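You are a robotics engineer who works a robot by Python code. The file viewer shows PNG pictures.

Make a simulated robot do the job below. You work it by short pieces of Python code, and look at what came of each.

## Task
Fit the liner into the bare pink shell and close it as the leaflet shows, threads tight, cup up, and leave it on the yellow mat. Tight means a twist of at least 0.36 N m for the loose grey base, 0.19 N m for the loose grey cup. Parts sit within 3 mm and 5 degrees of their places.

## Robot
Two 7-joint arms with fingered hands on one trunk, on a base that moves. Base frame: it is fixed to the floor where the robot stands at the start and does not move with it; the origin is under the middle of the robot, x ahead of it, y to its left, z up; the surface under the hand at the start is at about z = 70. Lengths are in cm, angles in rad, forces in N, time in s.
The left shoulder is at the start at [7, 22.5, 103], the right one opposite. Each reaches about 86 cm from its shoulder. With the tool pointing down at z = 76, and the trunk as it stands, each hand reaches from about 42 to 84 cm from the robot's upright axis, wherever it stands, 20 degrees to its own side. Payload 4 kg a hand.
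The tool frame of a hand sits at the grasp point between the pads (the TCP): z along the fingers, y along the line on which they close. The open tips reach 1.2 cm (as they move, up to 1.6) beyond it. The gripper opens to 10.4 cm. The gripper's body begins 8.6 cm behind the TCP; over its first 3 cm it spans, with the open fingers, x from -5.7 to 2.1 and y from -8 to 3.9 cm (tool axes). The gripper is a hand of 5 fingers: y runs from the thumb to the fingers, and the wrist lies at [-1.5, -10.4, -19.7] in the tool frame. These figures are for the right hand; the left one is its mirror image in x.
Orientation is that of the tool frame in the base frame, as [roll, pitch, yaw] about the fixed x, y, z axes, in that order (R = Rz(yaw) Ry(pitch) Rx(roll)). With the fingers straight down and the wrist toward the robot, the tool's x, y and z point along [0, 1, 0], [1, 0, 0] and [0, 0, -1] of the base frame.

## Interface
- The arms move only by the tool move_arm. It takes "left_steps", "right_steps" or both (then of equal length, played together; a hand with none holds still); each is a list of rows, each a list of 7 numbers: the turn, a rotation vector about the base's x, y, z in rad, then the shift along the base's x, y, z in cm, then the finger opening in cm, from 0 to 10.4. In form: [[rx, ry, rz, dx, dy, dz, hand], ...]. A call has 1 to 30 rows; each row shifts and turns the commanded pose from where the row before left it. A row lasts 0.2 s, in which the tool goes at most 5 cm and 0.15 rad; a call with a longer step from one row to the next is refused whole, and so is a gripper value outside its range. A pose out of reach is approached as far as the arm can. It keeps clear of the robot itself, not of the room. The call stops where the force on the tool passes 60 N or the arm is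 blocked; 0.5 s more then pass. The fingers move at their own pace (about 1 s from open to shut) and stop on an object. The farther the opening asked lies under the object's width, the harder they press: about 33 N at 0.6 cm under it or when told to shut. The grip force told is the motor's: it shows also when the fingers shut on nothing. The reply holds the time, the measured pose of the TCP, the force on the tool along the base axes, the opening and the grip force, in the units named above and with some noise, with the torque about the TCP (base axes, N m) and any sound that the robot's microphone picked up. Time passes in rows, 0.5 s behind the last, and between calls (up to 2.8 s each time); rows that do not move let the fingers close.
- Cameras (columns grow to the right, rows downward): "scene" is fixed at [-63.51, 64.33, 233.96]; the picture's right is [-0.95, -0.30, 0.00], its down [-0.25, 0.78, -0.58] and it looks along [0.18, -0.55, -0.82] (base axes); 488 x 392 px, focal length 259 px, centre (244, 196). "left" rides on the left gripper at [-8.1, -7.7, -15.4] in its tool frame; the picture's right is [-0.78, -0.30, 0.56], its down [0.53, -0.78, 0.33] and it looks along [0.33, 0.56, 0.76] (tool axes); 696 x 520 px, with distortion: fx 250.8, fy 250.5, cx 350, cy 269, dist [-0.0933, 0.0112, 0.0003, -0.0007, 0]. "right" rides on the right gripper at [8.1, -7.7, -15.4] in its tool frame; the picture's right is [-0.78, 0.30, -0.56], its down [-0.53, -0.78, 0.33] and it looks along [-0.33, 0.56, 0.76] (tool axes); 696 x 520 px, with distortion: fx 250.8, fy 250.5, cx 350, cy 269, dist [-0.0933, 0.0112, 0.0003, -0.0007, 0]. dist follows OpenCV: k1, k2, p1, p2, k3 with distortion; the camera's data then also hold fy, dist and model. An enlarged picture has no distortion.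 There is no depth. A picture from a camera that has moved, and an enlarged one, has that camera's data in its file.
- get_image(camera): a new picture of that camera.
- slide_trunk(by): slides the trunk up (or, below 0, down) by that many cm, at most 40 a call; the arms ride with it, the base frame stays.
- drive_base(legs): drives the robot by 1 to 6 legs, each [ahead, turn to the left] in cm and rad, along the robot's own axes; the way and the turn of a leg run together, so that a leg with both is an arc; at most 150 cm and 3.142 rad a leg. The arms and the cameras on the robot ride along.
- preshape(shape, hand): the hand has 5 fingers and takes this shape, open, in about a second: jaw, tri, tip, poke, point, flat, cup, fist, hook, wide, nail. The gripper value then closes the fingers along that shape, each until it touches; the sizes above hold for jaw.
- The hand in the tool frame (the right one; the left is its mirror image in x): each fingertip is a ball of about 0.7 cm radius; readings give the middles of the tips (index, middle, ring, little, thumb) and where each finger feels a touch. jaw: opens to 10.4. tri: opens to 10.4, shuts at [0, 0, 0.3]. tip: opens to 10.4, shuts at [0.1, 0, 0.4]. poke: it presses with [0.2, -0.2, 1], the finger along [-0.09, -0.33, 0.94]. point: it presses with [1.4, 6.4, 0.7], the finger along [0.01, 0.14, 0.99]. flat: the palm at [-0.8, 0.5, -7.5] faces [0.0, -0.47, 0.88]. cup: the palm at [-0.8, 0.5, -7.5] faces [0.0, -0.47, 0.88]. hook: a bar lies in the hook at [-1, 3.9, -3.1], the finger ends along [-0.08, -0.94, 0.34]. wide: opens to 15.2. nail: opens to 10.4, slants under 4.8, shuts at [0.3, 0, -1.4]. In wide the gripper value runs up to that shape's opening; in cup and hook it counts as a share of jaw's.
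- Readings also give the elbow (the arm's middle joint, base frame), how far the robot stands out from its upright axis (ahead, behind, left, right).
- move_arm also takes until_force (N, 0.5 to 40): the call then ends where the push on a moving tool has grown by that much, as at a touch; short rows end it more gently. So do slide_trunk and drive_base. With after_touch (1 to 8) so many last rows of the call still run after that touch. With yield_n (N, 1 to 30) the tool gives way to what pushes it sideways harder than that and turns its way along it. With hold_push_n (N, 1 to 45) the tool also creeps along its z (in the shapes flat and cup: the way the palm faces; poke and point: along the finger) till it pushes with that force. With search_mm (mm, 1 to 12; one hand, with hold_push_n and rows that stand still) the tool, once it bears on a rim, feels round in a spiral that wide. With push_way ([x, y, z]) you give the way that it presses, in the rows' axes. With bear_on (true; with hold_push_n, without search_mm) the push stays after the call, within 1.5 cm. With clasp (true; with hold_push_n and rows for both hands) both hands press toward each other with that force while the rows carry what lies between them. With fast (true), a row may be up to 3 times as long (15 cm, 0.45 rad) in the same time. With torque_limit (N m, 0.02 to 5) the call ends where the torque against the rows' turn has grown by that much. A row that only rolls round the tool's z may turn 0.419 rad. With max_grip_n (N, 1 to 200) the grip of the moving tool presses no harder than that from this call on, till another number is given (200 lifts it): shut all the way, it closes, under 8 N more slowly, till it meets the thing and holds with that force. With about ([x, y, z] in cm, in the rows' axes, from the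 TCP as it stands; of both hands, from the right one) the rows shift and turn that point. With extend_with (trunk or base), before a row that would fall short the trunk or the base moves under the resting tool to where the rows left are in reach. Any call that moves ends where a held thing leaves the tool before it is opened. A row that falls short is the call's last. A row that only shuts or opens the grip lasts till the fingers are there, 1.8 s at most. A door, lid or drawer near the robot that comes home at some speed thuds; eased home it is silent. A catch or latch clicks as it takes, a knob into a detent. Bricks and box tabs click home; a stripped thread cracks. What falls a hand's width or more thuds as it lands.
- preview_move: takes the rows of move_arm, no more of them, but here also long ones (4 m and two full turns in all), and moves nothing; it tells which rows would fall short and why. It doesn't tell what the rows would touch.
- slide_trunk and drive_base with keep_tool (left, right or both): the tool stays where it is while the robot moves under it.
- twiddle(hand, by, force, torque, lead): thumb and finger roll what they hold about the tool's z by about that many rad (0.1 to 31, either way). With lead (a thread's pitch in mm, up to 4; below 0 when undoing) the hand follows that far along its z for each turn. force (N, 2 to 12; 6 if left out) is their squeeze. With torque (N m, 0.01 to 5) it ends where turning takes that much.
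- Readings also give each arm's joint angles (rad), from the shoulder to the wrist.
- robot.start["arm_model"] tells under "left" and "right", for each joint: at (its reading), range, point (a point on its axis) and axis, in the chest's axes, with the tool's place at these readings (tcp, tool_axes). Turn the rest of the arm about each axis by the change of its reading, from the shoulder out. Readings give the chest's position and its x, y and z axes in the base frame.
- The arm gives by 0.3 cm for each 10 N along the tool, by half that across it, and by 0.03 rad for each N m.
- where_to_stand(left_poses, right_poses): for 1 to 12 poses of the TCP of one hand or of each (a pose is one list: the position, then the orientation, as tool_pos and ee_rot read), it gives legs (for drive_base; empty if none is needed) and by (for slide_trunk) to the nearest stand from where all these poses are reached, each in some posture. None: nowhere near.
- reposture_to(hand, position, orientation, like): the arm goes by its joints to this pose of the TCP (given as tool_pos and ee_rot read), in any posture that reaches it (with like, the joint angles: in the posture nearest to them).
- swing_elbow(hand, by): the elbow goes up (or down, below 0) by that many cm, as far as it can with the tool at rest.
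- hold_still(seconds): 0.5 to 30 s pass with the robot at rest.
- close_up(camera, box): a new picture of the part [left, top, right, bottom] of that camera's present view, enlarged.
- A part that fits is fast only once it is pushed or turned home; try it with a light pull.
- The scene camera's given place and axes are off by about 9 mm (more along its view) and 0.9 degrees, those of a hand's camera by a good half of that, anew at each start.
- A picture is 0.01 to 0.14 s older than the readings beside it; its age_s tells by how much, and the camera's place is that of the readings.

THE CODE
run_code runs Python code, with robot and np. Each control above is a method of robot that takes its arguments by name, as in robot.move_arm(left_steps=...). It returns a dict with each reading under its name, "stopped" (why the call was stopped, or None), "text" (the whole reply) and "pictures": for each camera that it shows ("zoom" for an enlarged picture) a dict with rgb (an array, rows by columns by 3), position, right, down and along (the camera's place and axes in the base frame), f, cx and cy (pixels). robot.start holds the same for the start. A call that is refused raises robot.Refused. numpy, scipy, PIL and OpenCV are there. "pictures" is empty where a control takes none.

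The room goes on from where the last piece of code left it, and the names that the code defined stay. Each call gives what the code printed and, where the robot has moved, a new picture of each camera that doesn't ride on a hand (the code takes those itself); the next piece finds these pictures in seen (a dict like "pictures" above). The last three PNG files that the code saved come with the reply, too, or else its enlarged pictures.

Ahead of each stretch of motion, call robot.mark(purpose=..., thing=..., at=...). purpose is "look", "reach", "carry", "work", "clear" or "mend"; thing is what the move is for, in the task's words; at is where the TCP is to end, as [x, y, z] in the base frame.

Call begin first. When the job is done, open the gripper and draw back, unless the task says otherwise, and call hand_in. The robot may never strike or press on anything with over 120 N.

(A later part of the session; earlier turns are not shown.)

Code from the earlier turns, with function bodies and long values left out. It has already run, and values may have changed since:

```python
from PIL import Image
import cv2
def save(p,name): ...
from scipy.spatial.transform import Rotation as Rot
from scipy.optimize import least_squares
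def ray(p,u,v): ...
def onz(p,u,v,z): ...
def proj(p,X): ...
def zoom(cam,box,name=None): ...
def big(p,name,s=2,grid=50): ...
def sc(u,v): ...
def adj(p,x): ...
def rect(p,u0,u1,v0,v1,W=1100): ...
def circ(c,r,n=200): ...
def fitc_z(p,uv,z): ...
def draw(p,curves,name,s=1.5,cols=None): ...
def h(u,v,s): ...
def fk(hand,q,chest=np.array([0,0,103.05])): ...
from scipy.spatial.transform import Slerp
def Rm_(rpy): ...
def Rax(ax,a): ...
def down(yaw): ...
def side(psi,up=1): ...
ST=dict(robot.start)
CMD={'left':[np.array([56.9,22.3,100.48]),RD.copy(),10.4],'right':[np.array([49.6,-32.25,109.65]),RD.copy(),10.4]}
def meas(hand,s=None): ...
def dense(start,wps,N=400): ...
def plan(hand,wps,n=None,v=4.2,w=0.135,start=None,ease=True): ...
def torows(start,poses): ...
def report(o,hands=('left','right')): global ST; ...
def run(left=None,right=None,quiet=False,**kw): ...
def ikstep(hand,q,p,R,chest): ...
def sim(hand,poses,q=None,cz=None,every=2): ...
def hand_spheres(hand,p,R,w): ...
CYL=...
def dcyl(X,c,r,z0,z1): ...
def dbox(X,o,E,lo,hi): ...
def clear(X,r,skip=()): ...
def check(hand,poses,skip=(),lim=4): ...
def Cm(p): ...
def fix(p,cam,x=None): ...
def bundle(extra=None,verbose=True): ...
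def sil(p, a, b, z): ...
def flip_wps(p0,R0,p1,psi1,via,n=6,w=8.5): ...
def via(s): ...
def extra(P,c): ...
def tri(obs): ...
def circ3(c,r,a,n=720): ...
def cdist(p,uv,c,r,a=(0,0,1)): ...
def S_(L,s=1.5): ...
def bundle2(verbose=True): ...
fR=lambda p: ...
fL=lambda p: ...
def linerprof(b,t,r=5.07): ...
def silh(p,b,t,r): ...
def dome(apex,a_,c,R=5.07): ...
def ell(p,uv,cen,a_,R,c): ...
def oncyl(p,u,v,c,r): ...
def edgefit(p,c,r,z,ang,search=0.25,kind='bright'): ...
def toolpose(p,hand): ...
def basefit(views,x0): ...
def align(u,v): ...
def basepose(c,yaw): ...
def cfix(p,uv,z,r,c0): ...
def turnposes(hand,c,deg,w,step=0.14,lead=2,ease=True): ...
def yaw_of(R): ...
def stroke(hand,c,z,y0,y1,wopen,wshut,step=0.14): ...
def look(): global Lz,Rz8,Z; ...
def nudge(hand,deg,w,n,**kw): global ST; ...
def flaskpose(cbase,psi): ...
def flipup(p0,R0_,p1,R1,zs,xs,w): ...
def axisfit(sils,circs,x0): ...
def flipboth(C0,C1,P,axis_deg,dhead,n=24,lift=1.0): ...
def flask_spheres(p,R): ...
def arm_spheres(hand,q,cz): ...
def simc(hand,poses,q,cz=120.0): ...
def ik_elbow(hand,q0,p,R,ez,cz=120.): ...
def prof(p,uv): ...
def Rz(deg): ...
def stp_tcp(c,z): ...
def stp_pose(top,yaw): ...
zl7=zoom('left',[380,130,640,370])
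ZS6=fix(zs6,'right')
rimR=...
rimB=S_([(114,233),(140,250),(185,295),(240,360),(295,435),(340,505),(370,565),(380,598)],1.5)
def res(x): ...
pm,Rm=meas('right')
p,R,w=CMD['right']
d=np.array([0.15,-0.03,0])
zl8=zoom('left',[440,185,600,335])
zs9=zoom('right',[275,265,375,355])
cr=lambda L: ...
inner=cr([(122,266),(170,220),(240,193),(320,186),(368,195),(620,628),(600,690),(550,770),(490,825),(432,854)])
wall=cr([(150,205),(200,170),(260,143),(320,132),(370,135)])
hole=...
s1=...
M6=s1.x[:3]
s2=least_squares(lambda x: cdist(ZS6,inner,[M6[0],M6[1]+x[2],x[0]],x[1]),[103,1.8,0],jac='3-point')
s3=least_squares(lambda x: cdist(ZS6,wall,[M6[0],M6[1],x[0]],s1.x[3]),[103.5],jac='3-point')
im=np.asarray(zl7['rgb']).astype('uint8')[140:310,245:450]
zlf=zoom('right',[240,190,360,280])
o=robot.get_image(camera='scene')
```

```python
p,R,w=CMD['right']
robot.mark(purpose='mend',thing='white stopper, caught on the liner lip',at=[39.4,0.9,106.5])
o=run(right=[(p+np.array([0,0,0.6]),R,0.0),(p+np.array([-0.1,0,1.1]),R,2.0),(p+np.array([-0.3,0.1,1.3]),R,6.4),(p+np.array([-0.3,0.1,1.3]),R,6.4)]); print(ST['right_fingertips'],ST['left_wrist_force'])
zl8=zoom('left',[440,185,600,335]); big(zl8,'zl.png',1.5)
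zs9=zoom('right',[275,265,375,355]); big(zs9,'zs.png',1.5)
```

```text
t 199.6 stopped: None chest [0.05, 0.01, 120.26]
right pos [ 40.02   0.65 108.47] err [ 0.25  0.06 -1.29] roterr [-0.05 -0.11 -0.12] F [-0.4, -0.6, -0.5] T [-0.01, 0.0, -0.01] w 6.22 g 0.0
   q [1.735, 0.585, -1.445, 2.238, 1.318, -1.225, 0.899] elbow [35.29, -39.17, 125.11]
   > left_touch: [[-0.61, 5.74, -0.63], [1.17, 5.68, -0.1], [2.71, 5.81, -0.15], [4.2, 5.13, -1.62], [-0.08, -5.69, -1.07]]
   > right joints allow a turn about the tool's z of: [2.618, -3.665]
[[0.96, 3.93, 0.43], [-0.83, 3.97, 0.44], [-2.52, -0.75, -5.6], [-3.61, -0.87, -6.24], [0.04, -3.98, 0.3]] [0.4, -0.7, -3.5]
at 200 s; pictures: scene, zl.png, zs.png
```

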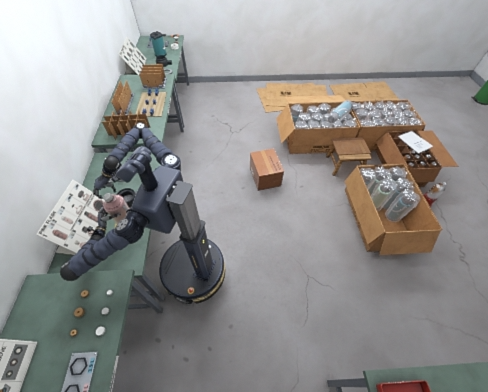

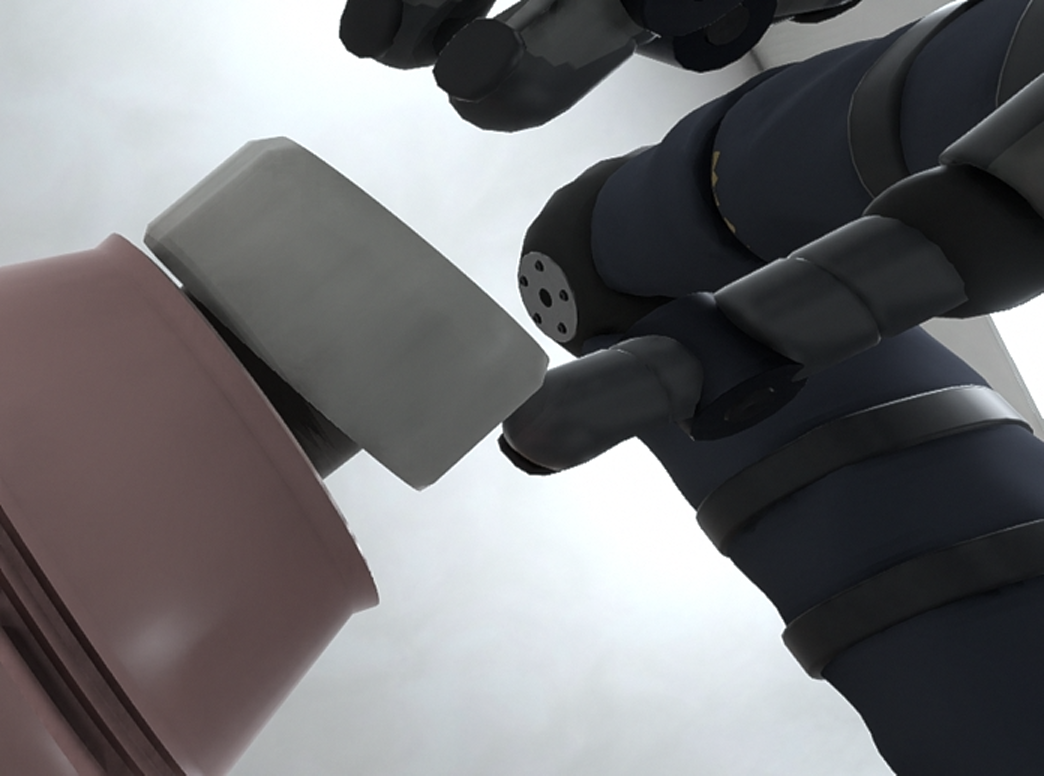

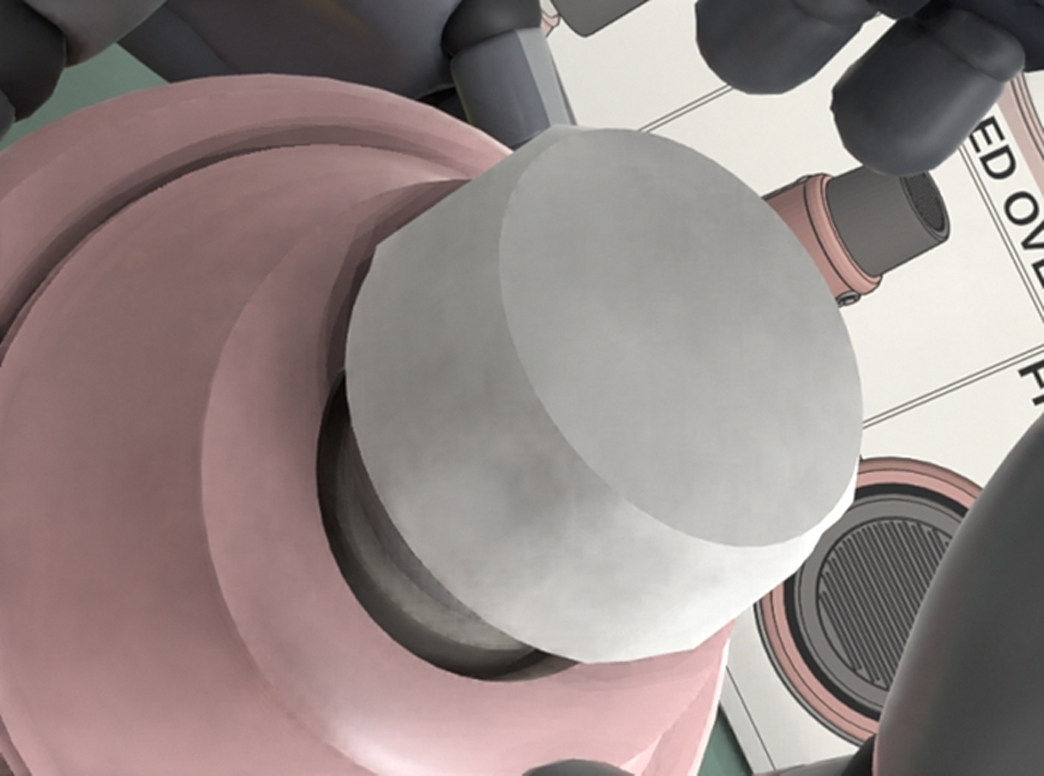

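```python
pm,Rm=meas('right'); CMD['right'][0]=pm.copy(); CMD['right'][1]=Rm.copy()
A=fix(zs9,'right'); B=fix(zl8,'left')
topA=S_([(499,260),(505,205),(530,157),(575,130),(630,131),(700,153),(770,200),(825,275),(855,355),(862,430),(845,495),(810,535),(760,547),(700,535),(630,498),(570,440),(525,365),(505,310)],1.5)
rimA=S_([(201,460),(208,390),(240,305),(290,240),(208,550),(240,640),(295,710),(360,758)],1.5)
holeA=S_([(343,372),(322,420),(318,480),(335,550),(375,615),(430,662),(490,681),(550,675)],1.5)
topB=S_([(285,138),(330,165),(390,210),(450,262),(505,314),(548,360)],1.5)
lowB=S_([(145,240),(180,282),(230,335),(300,400),(360,448),(420,490)],1.5)
s1=least_squares(lambda x: np.r_[cdist(A,rimA,x[:3],3.24),cdist(A,holeA,x[:3],2.06),cdist(B,rimB,x[:3]+np.array([x[3],0,x[4]]),3.24),0.3*(x[2]-104.04),0.05*x[3:5]],[40,0.6,104.04,0,0],jac='3-point'); print(s1.x,np.round(s1.fun,2))
M=s1.x[:3]; sh=np.array([s1.x[3],0,s1.x[4]])
def res(x):
    a=np.array([x[3],x[4],1]); a/=np.linalg.norm(a); T=x[:3]
    return np.r_[cdist(A,topA,T,2.26,a),cdist(B,topB,T+sh,2.26,a),cdist(B,lowB,T+sh-a*2.18,2.54,a)]
s2=least_squares(res,[41,1.3,107,0.2,0.15],x_scale=[1,1,1,.1,.1],jac='3-point'); print(s2.x,np.round(s2.fun,2))
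a=np.array([s2.x[3],s2.x[4],1]); a/=np.linalg.norm(a); T=s2.x[:3]; print('tilt',np.degrees(np.arccos(a[2])),'dir',np.degrees(np.arctan2(a[1],a[0])),'top-M',T-M,'edge centre-M',T-a*4.77-M,'head low',T-a*2.18-M)
draw(A,[circ3(T,2.26,a),circ3(T-a*2.18,2.54,a),circ3(M,2.06,[0,0,1]),circ3(T-a*4.5,1.84,a),circ3(T-a*3.8,1.84,a)],'d.png')
zs10=zoom('right',[290,300,350,345]); big(zs10,'zs.png',1.5)
```

```text
[ 39.85   0.66 104.15   0.13  -0.16] [ 0.    0.02  0.03  0.03  0.02  0.03 -0.01 -0.05 -0.04 -0.01 -0.01 -0.02 -0.02  0.01  0.03  0.03 -0.    0.03  0.01 -0.02 -0.02 -0.02  0.01  0.01  0.03  0.01
 -0.01]
[ 40.69   1.39 106.96   0.21   0.14] [ 0.02  0.04  0.03 -0.03 -0.13 -0.11 -0.02  0.    0.02  0.03  0.03  0.02 -0.06 -0.11 -0.09 -0.05 -0.02  0.01 -0.05 -0.02 -0.    0.02  0.02 -0.07 -0.1   0.01
 -0.08 -0.11 -0.05 -0.06]
tilt 14.2639323057675 dir 33.35217491027242 top-M [0.84 0.74 2.81] edge centre-M [-0.14  0.09 -1.81] head low [0.39 0.44 0.7 ]
at 200 s; pictures: d.png, zs.png
```

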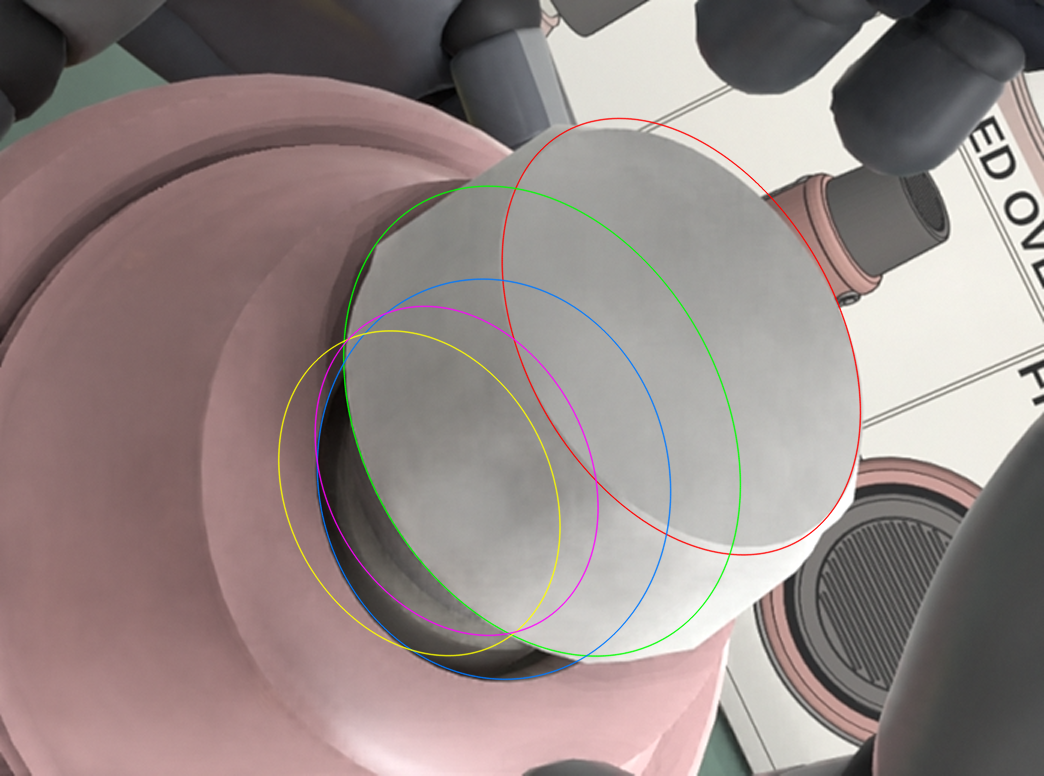

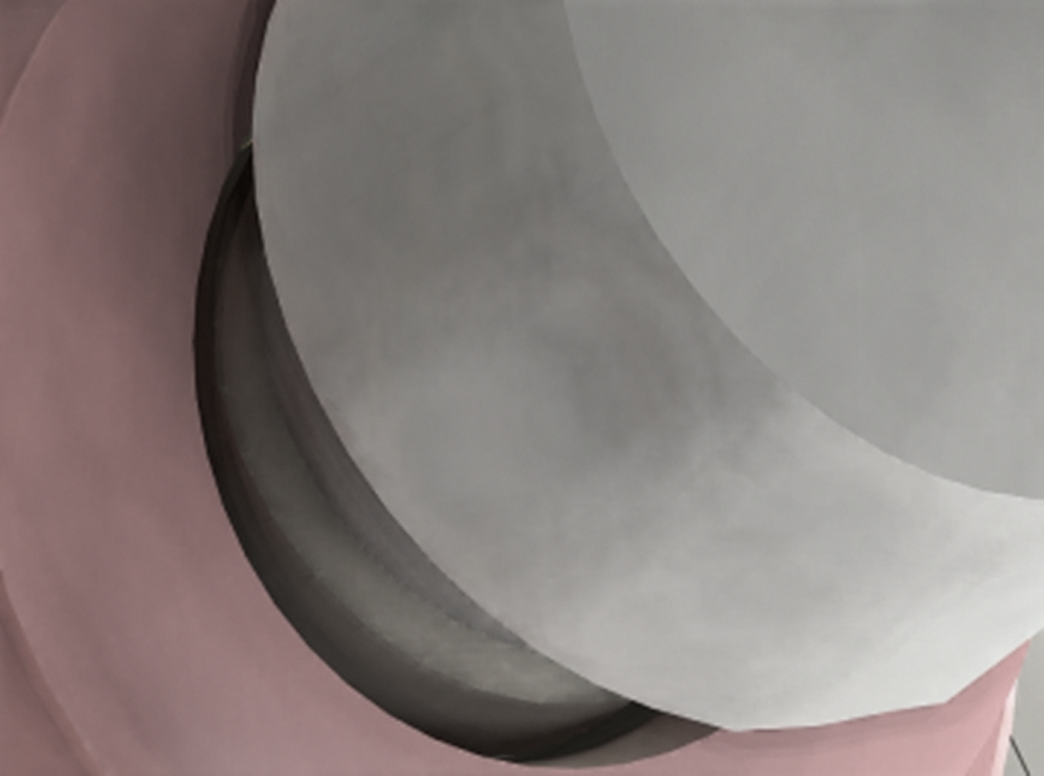

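```python
a=np.array([0.215,0.155,1]); a/=np.linalg.norm(a); T=np.array([40.72,1.38,106.98])
Rg=align(np.array([0,0,1.]),a)@down(42)
pg=T-a*0.50-Rg@np.array([0.0,0,0])
p,R,w=CMD['right']; print(p,pg)
ps=plan('right',[(p+(pg-p)*np.array([0.85,0.85,0.3]),Slerp([0,1],Rot.from_matrix([R,Rg]))(0.7).as_matrix(),6.4),(pg,Rg,6.4)],n=5)
for p_,R_,w_ in ps:
    tips=p_+np.array([[0.96,3.93,0.43],[-0.83,3.97,0.44],[0.04,-3.98,0.3]])@R_.T-T; al=tips@a
    print(np.round(al,2),np.round(np.linalg.norm(tips-al[:,None]*a,axis=1),2))
robot.mark(purpose='mend',thing='white stopper, caught on the liner lip',at=[float(x) for x in pg])
o=run(right=ps+[(pg,Rg,6.4),(pg,Rg,3.4),(pg,Rg,3.4),(pg,Rg,3.4)],max_grip_n=26); print(ST['right_fingertips'],ST['left_wrist_force'])
zl8=zoom('left',[440,185,600,335]); big(zl8,'zl.png',1.5)
zs9=zoom('right',[270,265,400,385]); big(zs9,'zs.png',1.5)
```

```text
[ 40.02   0.65 108.47] [ 40.62   1.31 106.5 ]
[1.62 1.7  0.03] [2.94 2.88 5.  ]
[1.29 1.34 0.21] [3.28 3.25 4.72]
[0.79 0.81 0.21] [3.56 3.55 4.47]
[-0.33 -0.33 -0.39] [3.9  3.9  4.14]
[-0.93 -0.94 -0.8 ] [4.05 4.06 3.98]
t 202.4 stopped: None chest [0.04, 0.02, 120.26]
right pos [ 40.44   1.28 106.42] err [-0.18 -0.03 -0.08] roterr [ 0.27  0.16 -0.02] F [0.9, 1.1, 1.3] T [-0.02, 0.0, 0.0] w 3.82 g 25.8
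   q [1.742, 0.442, -1.491, 2.035, 1.496, -1.365, 0.904] elbow [37.14, -34.92, 125.94]
   > left_mean force: [0.07, -0.25, -2.99]
   > left_touch: [[-0.72, 5.74, -0.63], [1.09, 5.68, -0.07], [2.59, 5.83, -0.1], [4.11, 5.28, -1.64], [-0.19, -5.67, -1.15]]
   > right_mean force: [0.09, 0.68, 0.58]
   > right_touch: [[0.75, 2.36, 0.42], [-0.76, 2.59, 0.46], -, -, [0.01, -2.29, 0.31]]
   > right joints allow a turn about the tool's z of: [2.618, -3.316]
[[0.91, 2.84, 0.4], [-0.89, 2.91, 0.43], [-2.44, -0.65, -6.33], [-3.63, -0.68, -6.79], [-0.05, -2.72, 0.3]] [0.0, -0.6, -2.6]
at 202 s; pictures: scene, zl.png, zs.png
```

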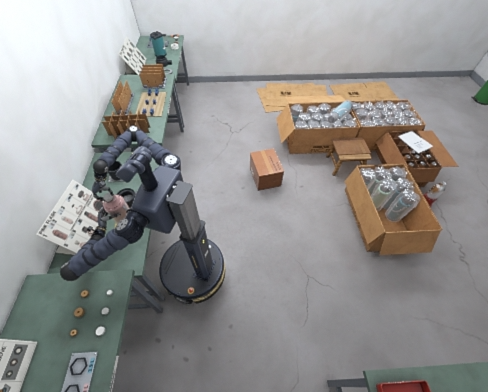

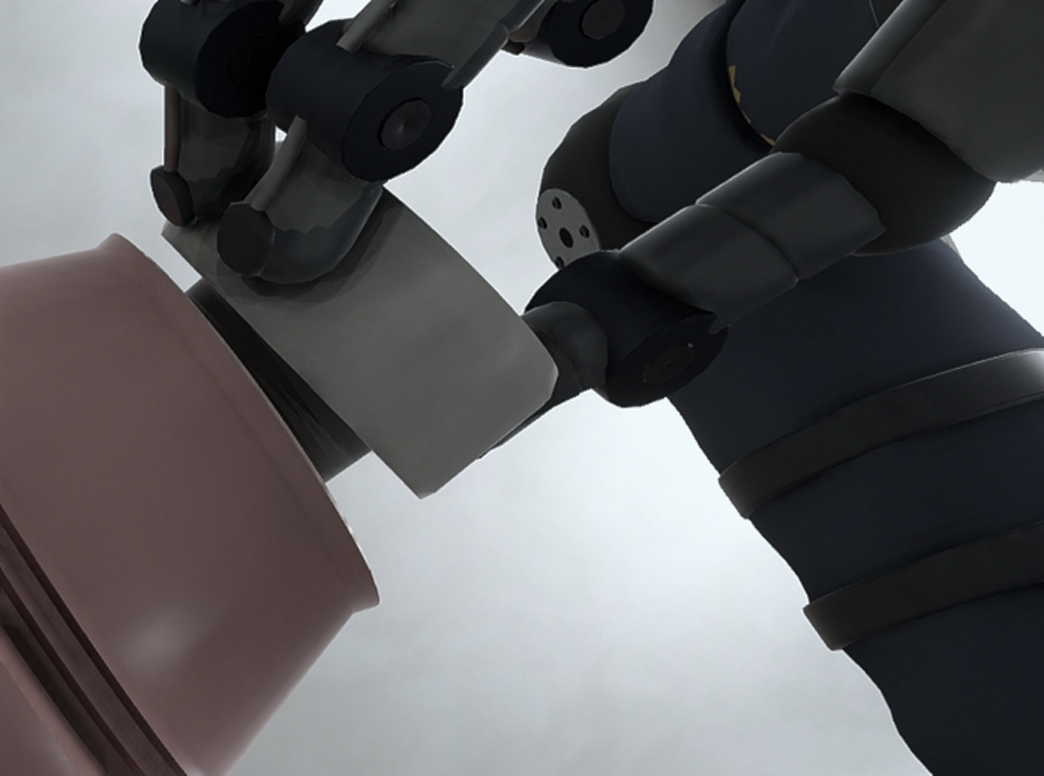

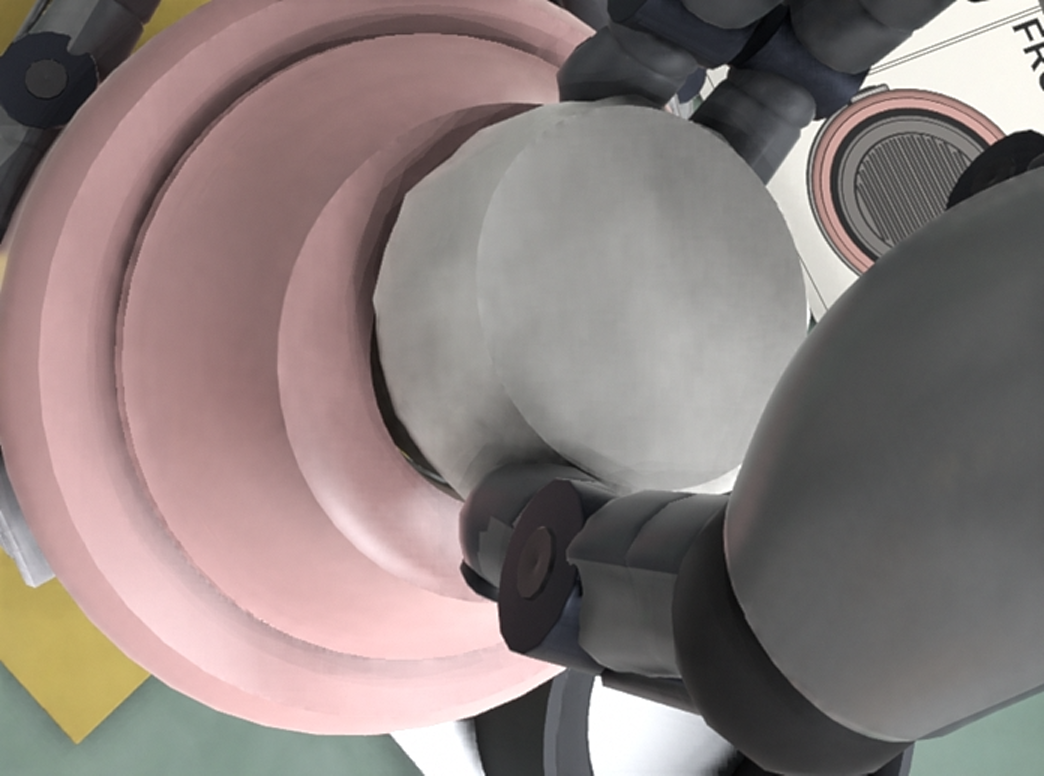

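```python
A=fix(zs9,'right'); B=fix(zl8,'left')
topA=S_([(477,265),(485,200),(512,145),(560,112),(620,103),(690,121),(750,168),(790,230),(807,300),(488,340),(520,405),(570,455),(630,484),(690,487),(735,466)],1.5)
rimA=S_([(278,360),(285,290),(315,220),(365,160),(420,123),(290,440),(320,510),(370,562),(425,592),(470,601)],1.5)
topB=S_([(388,190),(440,235),(490,282),(525,320),(555,365)],1.5)
lowB=S_([(162,235),(200,275),(250,325),(310,388),(370,448),(421,498)],1.5)
s1=least_squares(lambda x: np.r_[cdist(A,rimA,x[:3],3.24),cdist(B,rimB,x[:3]+np.array([x[3],0,x[4]]),3.24),0.3*(x[2]-104.04),0.05*x[3:5]],[40,0.6,104.04,0,0],jac='3-point'); print(s1.x,np.round(s1.fun,2))
M=s1.x[:3]; sh=np.array([s1.x[3],0,s1.x[4]])
def res(x):
    a=np.array([x[3],x[4],1]); a/=np.linalg.norm(a); T=x[:3]
    return np.r_[cdist(A,topA,T,2.26,a),cdist(B,topB,T+sh,2.26,a),cdist(B,lowB,T+sh-a*2.18,2.54,a)]
s2=least_squares(res,[41,1.3,107,0.2,0.15],x_scale=[1,1,1,.1,.1],jac='3-point'); print(s2.x,np.round(s2.fun,2))
a=np.array([s2.x[3],s2.x[4],1]); a/=np.linalg.norm(a); T=s2.x[:3]; print('tilt',np.degrees(np.arccos(a[2])),'dir',np.degrees(np.arctan2(a[1],a[0])),'top-M',T-M,'edge centre-M',T-a*4.77-M,'head low',T-a*2.18-M)
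pm,Rm=meas('right'); print('in tool',Rm.T@(T-pm),Rm.T@a)
draw(B,[circ3(T+sh,2.26,a),circ3(T+sh-a*2.18,2.54,a),circ3(M+sh,3.24,[0,0,1]),circ3(T+sh-a*2.6,1.7,a)],'d.png')
```

```text
[ 40.09   0.64 104.03  -0.13  -0.04] [-0.02  0.01  0.   -0.   -0.   -0.02  0.02  0.01  0.01 -0.02 -0.    0.03  0.01 -0.02 -0.02 -0.02  0.01  0.01 -0.   -0.01 -0.  ]
[ 40.72   1.28 107.05   0.16   0.15] [-0.03  0.02  0.07  0.02 -0.04 -0.05 -0.03  0.    0.02 -0.03 -0.03 -0.03 -0.01  0.03  0.01 -0.02 -0.01 -0.02 -0.01  0.01 -0.04  0.    0.01 -0.01 -0.02 -0.03]
tilt 12.234376266862881 dir 43.118621239428606 top-M [0.63 0.64 3.02] edge centre-M [-0.11 -0.05 -1.64] head low [0.29 0.32 0.89]
in tool [-0.17  0.04 -0.67] [ 0.04 -0.04 -1.  ]
at 202 s; pictures: d.png
```

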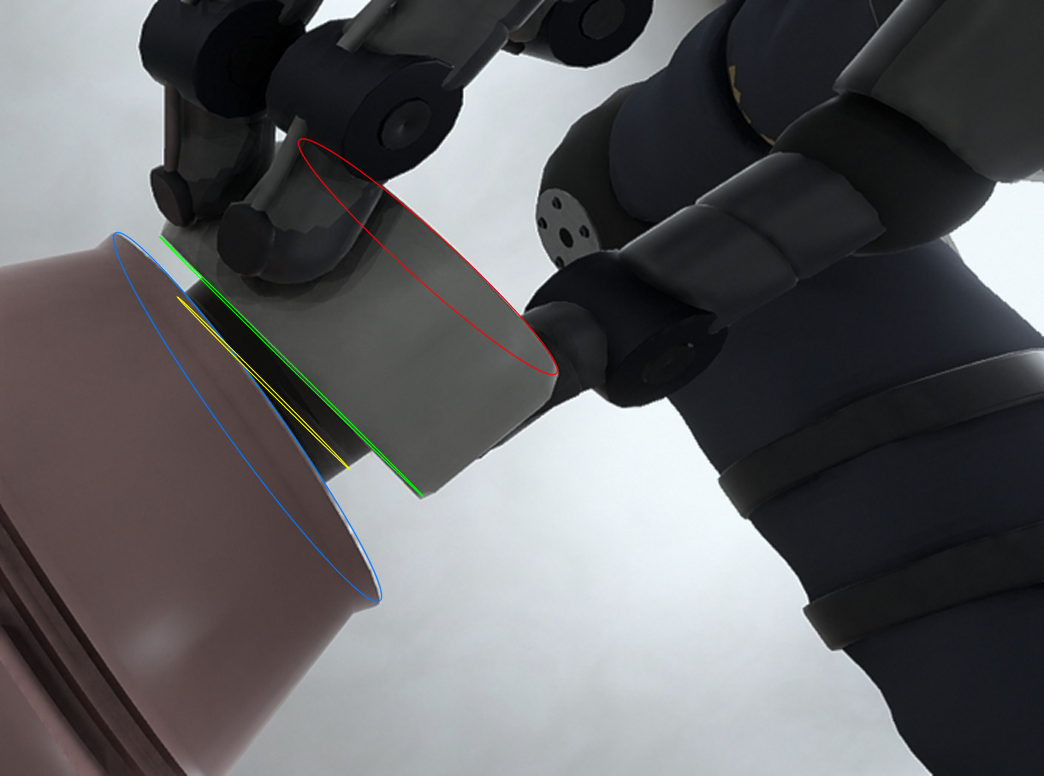

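```python
p,R,w=CMD['right']; pm,Rm=meas('right')
st_t=Rm.T@(T-pm); sa_t=Rm.T@a
E=T-a*4.77+(p-pm)
rv=Rot.from_matrix(align(a,np.array([0,0,1.]))).as_rotvec(); bias=0.2*np.array([np.cos(np.radians(38)),np.sin(np.radians(38)),0])
ps=[]
for u in (0.08,0.22,0.38,0.54,0.68,0.8,0.9,0.97,1,1,1,1):
    Ru=Rot.from_rotvec(rv*u).as_matrix(); ps.append((E+Ru@(p-E)+bias*min(1,u*2),Ru@R,w))
robot.mark(purpose='work',thing='white stopper into the mouth',at=[40.05,0.6,105.6])
o=run(right=ps,hold_push_n=7,push_way=[0,0,-1]); print(ST['right_fingertips'],ST['left_wrist_force'])
pm,Rm=meas('right'); print('top by hand',pm+Rm@st_t-M,Rm@sa_t)
zl8=zoom('left',[440,185,600,335]); big(zl8,'zl.png',1.5)
zs9=zoom('right',[270,265,400,385]); big(zs9,'zs.png',1.5)
```

```text
t 205.0 stopped: None chest [0.0, 0.01, 120.26]
right pos [ 40.     0.83 105.65] err [-0.14 -0.   -0.93] roterr [0.23 0.09 0.07] F [-1.2, 1.0, 6.5] T [0.01, 0.02, 0.01] w 3.82 g 24.7
   q [1.691, 0.559, -1.494, 2.232, 1.253, -1.248, 1.023] elbow [36.07, -38.35, 123.84]
   > left_mean force: [1.8, -0.19, -3.01]
   > left_touch: [[-0.72, 5.7, -0.53], [1.08, 5.72, -0.15], [2.68, 5.8, -0.1], [4.25, 5.28, -1.6], [-0.07, -5.67, -1.03]]
   > right_mean force: [-1.05, 0.7, 6.91]
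   > right_touch: [[0.65, 2.41, 0.42], [-0.81, 2.4, 0.53], -, -, [-0.02, -2.27, 0.21]]
   > right joints allow a turn about the tool's z of: [2.443, -3.665]
   > heard: snap
[[0.91, 2.84, 0.4], [-0.85, 2.81, 0.32], [-2.39, -0.56, -6.5], [-3.69, -0.56, -7.04], [-0.08, -2.8, 0.34]] [2.1, 0.2, -2.8]
top by hand [0.08 0.1  2.28] [-0.  0.  1.]
at 205 s; pictures: scene, zl.png, zs.png
```

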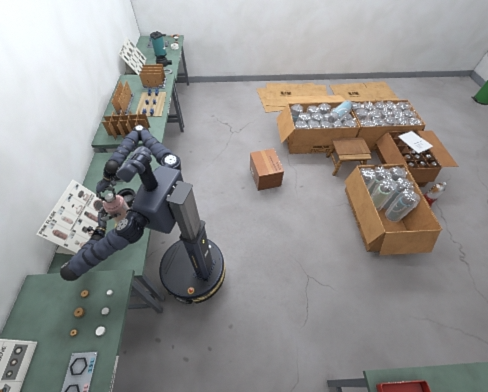

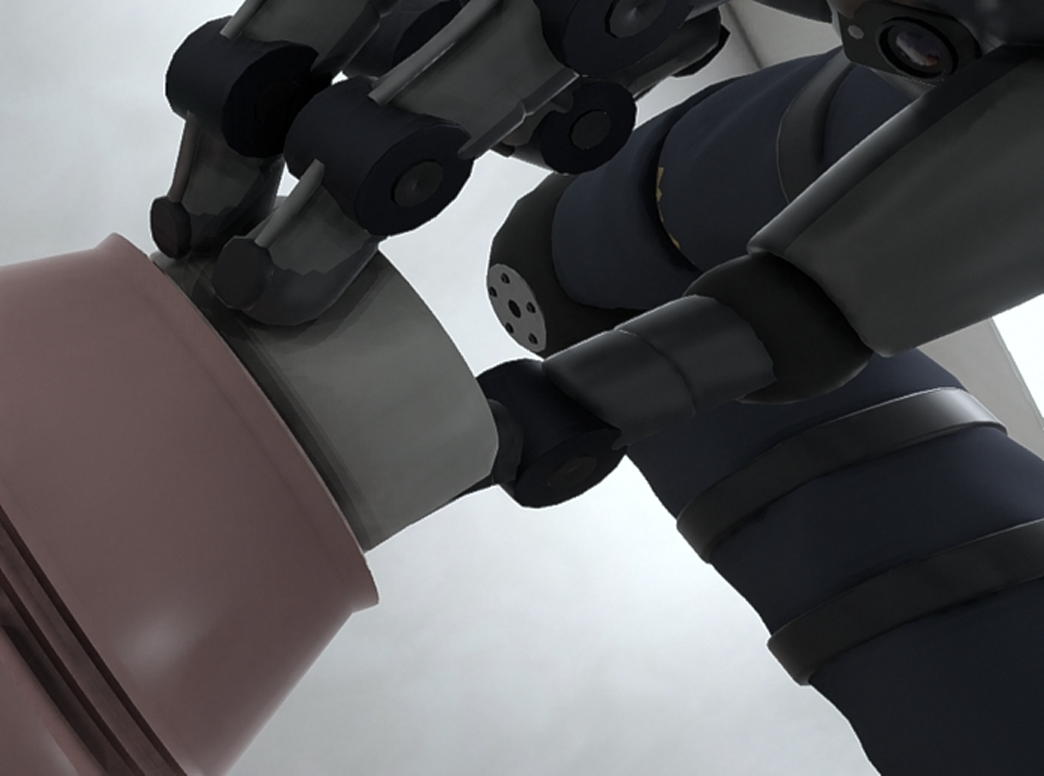

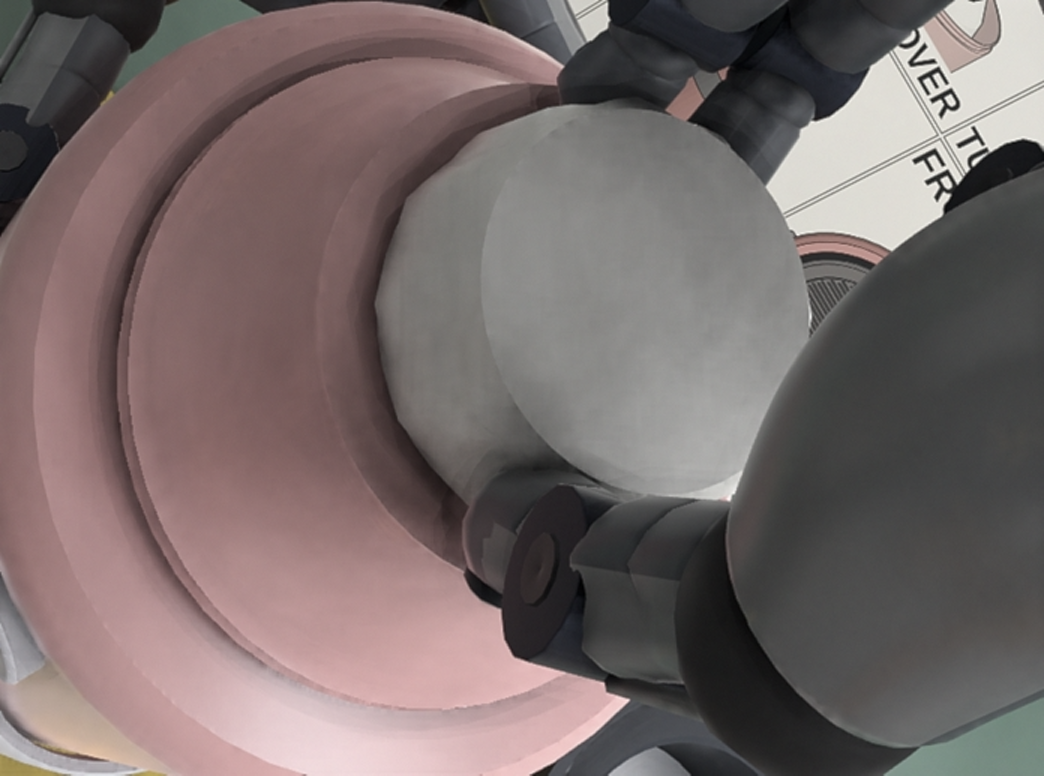

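```python
pm,Rm=meas('right'); CMD['right'][0]=pm.copy(); p,R,w=CMD['right']
z=lambda d:(p+np.array([-0.05,0,d]),R,w)
robot.mark(purpose='work',thing='white stopper into the mouth',at=[float(x) for x in p])
o=run(right=[z(-0.3),z(-0.4),z(-0.4),z(0.1),z(0.5),z(0.5),z(0.5),z(0.5)]); print(ST['right_fingertips'],ST['left_wrist_force'])
pm,Rm=meas('right'); print('top by hand',pm+Rm@st_t-M,Rm@sa_t)
zl8=zoom('left',[440,185,600,335]); big(zl8,'zl.png',1.5)
zc=zoom('scene',[110,150,160,190]); big(zc,'zc.png',1.5)
```

```text
t 207.6 stopped: None chest [0.09, 0.0, 120.25]
right pos [ 39.92   0.73 105.67] err [-0.03 -0.1  -0.48] roterr [-0.05  0.23  0.08] F [2.0, -0.1, -0.7] T [0.0, 0.01, -0.04] w 3.82 g 23.4
   q [1.693, 0.557, -1.489, 2.234, 1.26, -1.257, 1.025] elbow [35.98, -38.14, 124.03]
   > left_mean force: [-0.92, -0.21, -2.5]
   > left_touch: [[-0.66, 5.6, -0.46], [1.05, 5.67, -0.04], [2.73, 5.68, -0.05], [4.13, 5.19, -1.63], [-0.09, -5.61, -1.17]]
   > right_mean force: [0.94, 0.41, 0.03]
   > right_touch: [[0.68, 2.36, 0.42], [-0.75, 2.34, 0.51], -, -, [0.05, -2.23, 0.26]]
   > right joints allow a turn about the tool's z of: [2.443, -3.665]
[[0.88, 2.73, 0.43], [-0.9, 2.8, 0.48], [-2.39, -0.56, -6.5], [-3.69, -0.56, -7.04], [-0.08, -2.8, 0.34]] [-1.8, 0.5, -0.5]
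top by hand [ 0.01 -0.    2.3 ] [0.   0.01 1.  ]
at 208 s; pictures: scene, zl.png, zc.png
```

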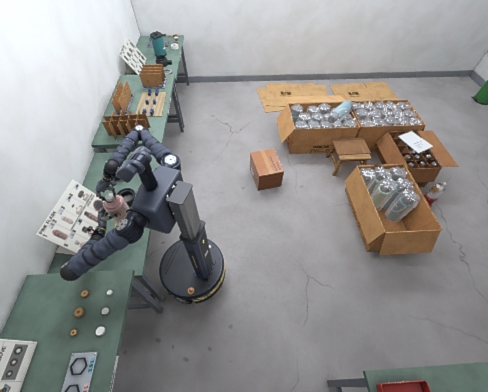

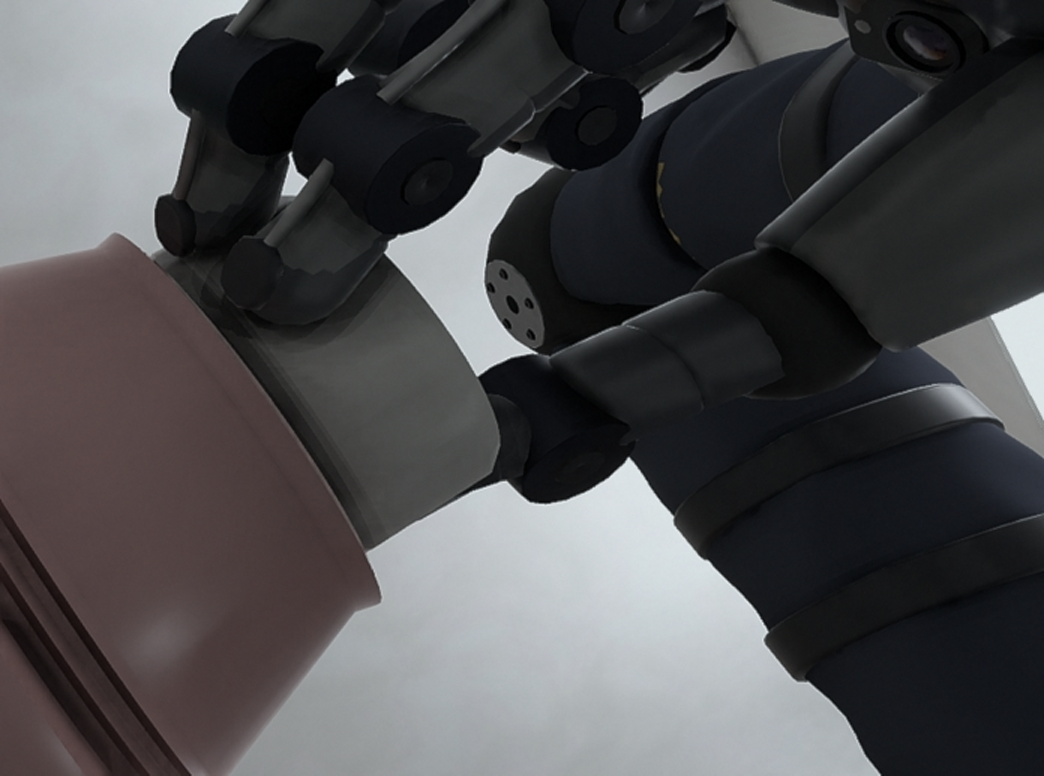

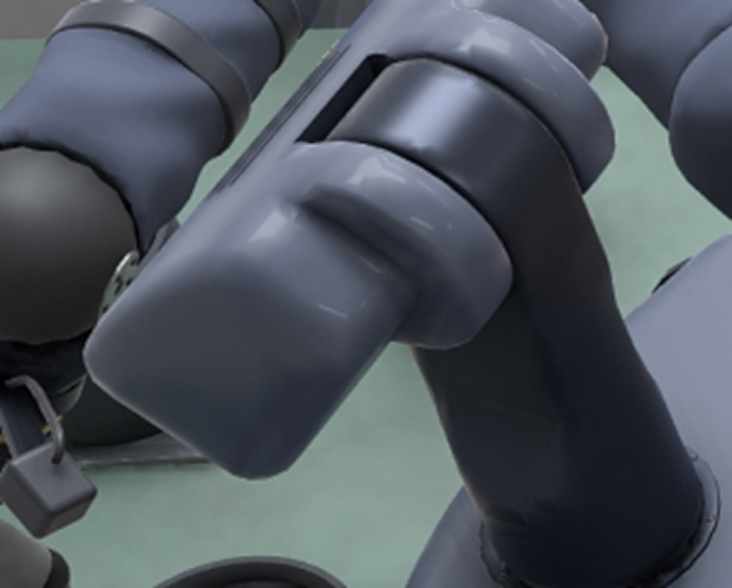

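```python
p,R,w=CMD['right']
o=run(right=[(p+np.array([0.03,0,0.25]),R,w)]*4); print(ST['left_wrist_force'])
pm,Rm=meas('right'); print('top by hand',pm+Rm@st_t-M)
zl9=zoom('left',[440,185,600,335]); big(zl9,'zl.png',1.5)
```

```text
t 208.8 stopped: None chest [0.08, 0.01, 120.26]
right pos [ 39.84   0.87 105.91] err [-0.14  0.04 -0.49] roterr [0.03 0.22 0.03] F [2.4, 0.2, -3.2] T [-0.03, -0.01, -0.01] w 3.75 g 21.2
   q [1.696, 0.555, -1.485, 2.232, 1.267, -1.258, 1.023] elbow [35.76, -38.1, 123.92]
   > left_mean force: [-2.53, 0.29, 1.66]
   > left_touch: [[-0.71, 5.67, -0.5], [1.09, 5.67, -0.09], [2.63, 5.62, -0.11], [4.25, 5.29, -1.63], [-0.12, -5.69, -1.2]]
   > right_mean force: [2.34, -0.6, -3.19]
   > right_touch: [[0.68, 2.4, 0.54], [-0.68, 2.47, 0.51], -, -, [-0.02, -2.26, 0.31]]
   > right joints allow a turn about the tool's z of: [2.443, -3.665]
[-2.7, -0.1, 2.2]
top by hand [-0.07  0.14  2.54]
at 209 s; pictures: scene, zl.png
```

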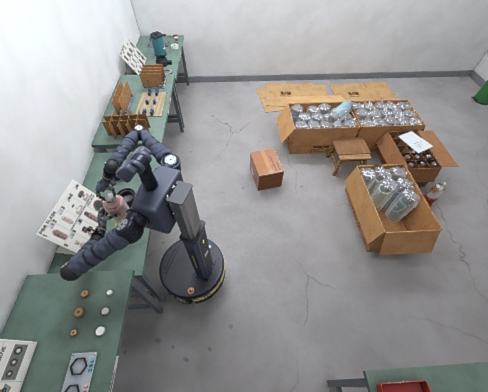

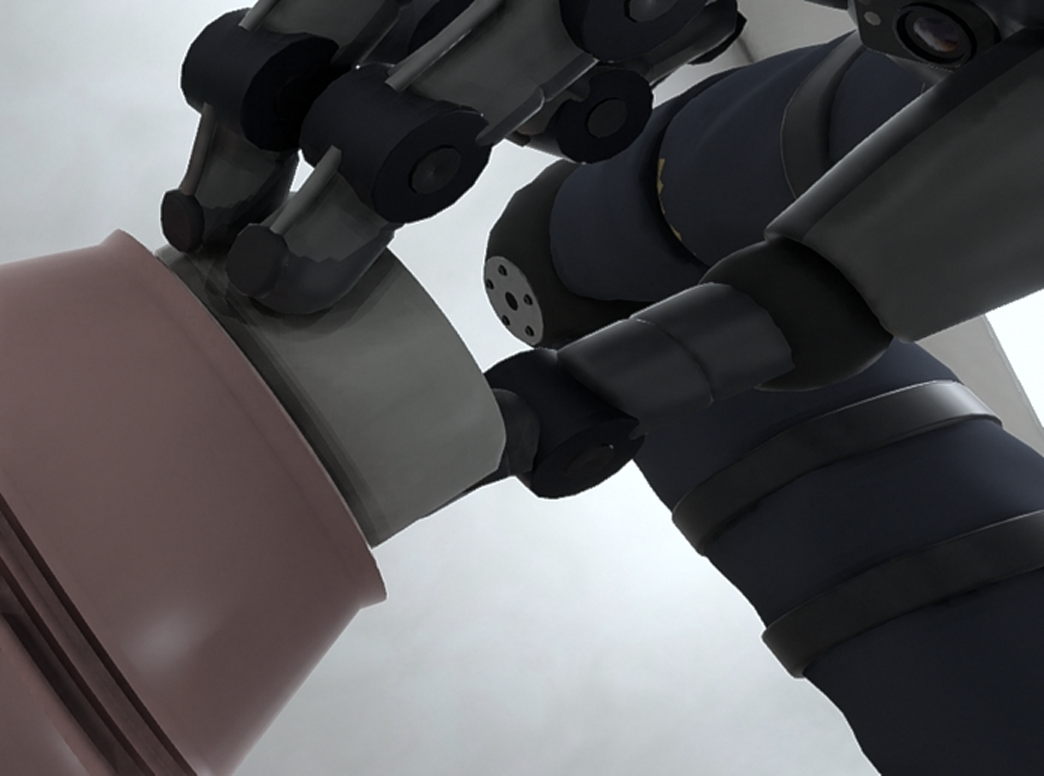

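```python
pm,Rm=meas('right'); CMD['right'][0]=pm.copy(); CMD['right'][1]=Rm.copy(); p,R,w=CMD['right']
CYL.pop('stopper',None); CYL['neck']=[np.array([40.05,0.62]),3.3,100,106.4]
CUP=np.array([58.1,-50.6]); YC=-5
ph=np.r_[CUP,82.6]
wps=[(p+np.array([0,0,3.2]),down(42),7.5),(np.array([45,-9,110.]),down(33),9),(np.array([54,-33,100.]),down(10),10.4),(np.r_[CUP+np.array([-0.4,1.5]),87],down(YC+1),10.4),(ph,down(YC),10.4)]
ps=plan('right',wps,start=[p,R,7.0]); q=sim('right',ps,every=4); check('right',ps,lim=6); simc('right',ps,np.array(ST['right_joint angles']),120.2)
sim('right',[(np.r_[CUP,77.3],down(YC),10.4)],q=q)
print(robot.preview_move(right_steps=torows(CMD['right'],ps))['text'])
```

```text
0 tcp [ 39.84   0.87 107.8 ] q [ 1.73  0.55 -1.46  2.23  1.29 -1.28  1.03] elb [ 35.71 -38.08 125.17] wr [ 33.72  -7.19 127.74] e 0.000
4 tcp [ 46.31 -11.99 109.75] q [ 1.74  0.92 -1.43  2.2   1.36 -1.27  0.82] elb [ 28.22 -47.52 124.15] wr [ 38.04 -18.54 129.48] e 0.000
8 tcp [ 51.98 -26.5  103.78] q [ 1.6   1.21 -1.5   2.06  1.26 -1.11  0.63] elb [ 20.41 -52.7  120.86] wr [ 42.39 -30.9  123.5 ] e 0.000
12 tcp [ 55.82 -40.52  95.44] q [ 1.45  1.33 -1.59  1.76  1.23 -0.86  0.49] elb [ 16.82 -54.03 119.07] wr [ 45.51 -42.78 115.17] e 0.000
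16 tcp [ 58.   -50.23  84.02] q [ 1.26  1.23 -1.68  1.37  1.28 -0.54  0.41] elb [ 19.07 -52.99 116.16] wr [ 47.46 -50.87 103.74] e 0.000
17 tcp [ 58.1 -50.6  82.6] q [ 1.23  1.21 -1.68  1.33  1.29 -0.51  0.4 ] elb [ 19.54 -52.72 115.65] wr [ 47.56 -51.19 102.33] e 0.000
right 18 rows; clearance {'cup': (2.6, 17), 'neck': (0.7, 0)}
right end q [ 1.24  1.21 -1.68  1.33  1.29 -0.51  0.4 ] elbow [ 19.52 -52.73 115.61] e 0.000 arm clearance {}
0 tcp [ 58.1 -50.6  77.3] q [ 1.14  1.13 -1.71  1.21  1.3  -0.39  0.41] elb [ 21.21 -51.55 113.47] wr [ 47.56 -51.19  97.02] e 0.000
every row is in reach
right fingertips at the last pose, as now bent (base frame): [[61.0, -50.1, 82.4], [60.9, -51.8, 82.4], [57.4, -53.2, 89.3], [57.2, -54.3, 89.9], [55.3, -50.5, 82.5]]
at 209 s; pictures: scene
```

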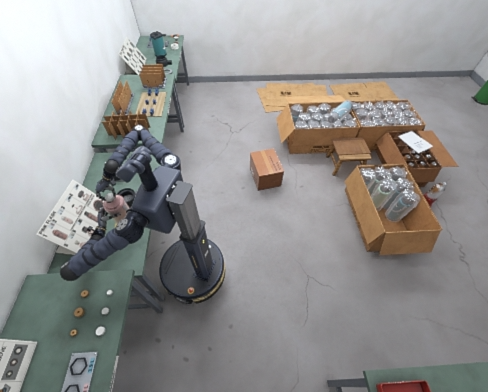

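```python
robot.mark(purpose='clear',thing='white stopper',at=[float(x) for x in p])
o=run(right=[(p,R,7.0)])
robot.mark(purpose='reach',thing='grey cup',at=[58.1,-50.6,77.3])
o=run(right=plan('right',wps)); print(ST['right_fingertips'],ST['left_wrist_force'],ST['left_wrist_torque'])
pr=robot.get_image(camera='right')['pictures']['right']; big(pr,'r.png',1.5)
zc=zoom('right',[220,240,420,420]); big(zc,'zc.png',1.5)
zl10=zoom('left',[360,170,600,400]); big(zl10,'zl.png',1.5)
```

```text
t 211.5 stopped: None chest [0.04, 0.01, 120.26]
right pos [ 39.87   0.8  105.89] err [ 0.03 -0.07 -0.02] roterr [-0.01 -0.16  0.17] F [-1.1, 0.4, 0.0] T [0.01, 0.01, -0.03] w 7.19 g 0.1
   q [1.693, 0.555, -1.485, 2.232, 1.262, -1.257, 1.023] elbow [35.88, -38.1, 124.01]
   > left_mean force: [-0.33, 0.37, -2.58]
   > left_touch: [[-0.65, 5.61, -0.63], [1.15, 5.76, -0.05], [2.76, 5.77, -0.12], [4.2, 5.19, -1.64], [-0.1, -5.76, -1.16]]
   > right_mean force: [0.43, -0.2, -1.19]
   > right joints allow a turn about the tool's z of: [2.443, -3.665]
t 215.6 stopped: None chest [0.21, 0.12, 119.87]
right pos [ 58.05 -50.85  82.98] err [-0.05 -0.25  0.38] roterr [ 0.1  -0.16  0.2 ] F [-0.3, -0.2, 0.1] T [0.0, 0.01, -0.04] w 9.99 g 0.0
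   q [1.269, 1.225, -1.712, 1.337, 1.314, -0.508, 0.387] elbow [19.49, -52.63, 115.93]
   > left_touch: [[-0.71, 5.75, -0.61], [1.13, 5.72, -0.1], [2.72, 5.84, -0.19], [4.23, 5.16, -1.64], [-0.17, -5.71, -1.24]]
   > right joints allow a turn about the tool's z of: [2.269, 0.0]
[[0.92, 5.87, 0.24], [-0.87, 5.9, 0.42], [-2.4, -0.73, -5.5], [-3.7, -0.93, -6.11], [-0.07, -6.03, 0.05]] [-0.1, 1.6, -3.2] [0.03, -0.06, 0.01]
at 216 s; pictures: scene, r.png, zc.png, zl.png
```

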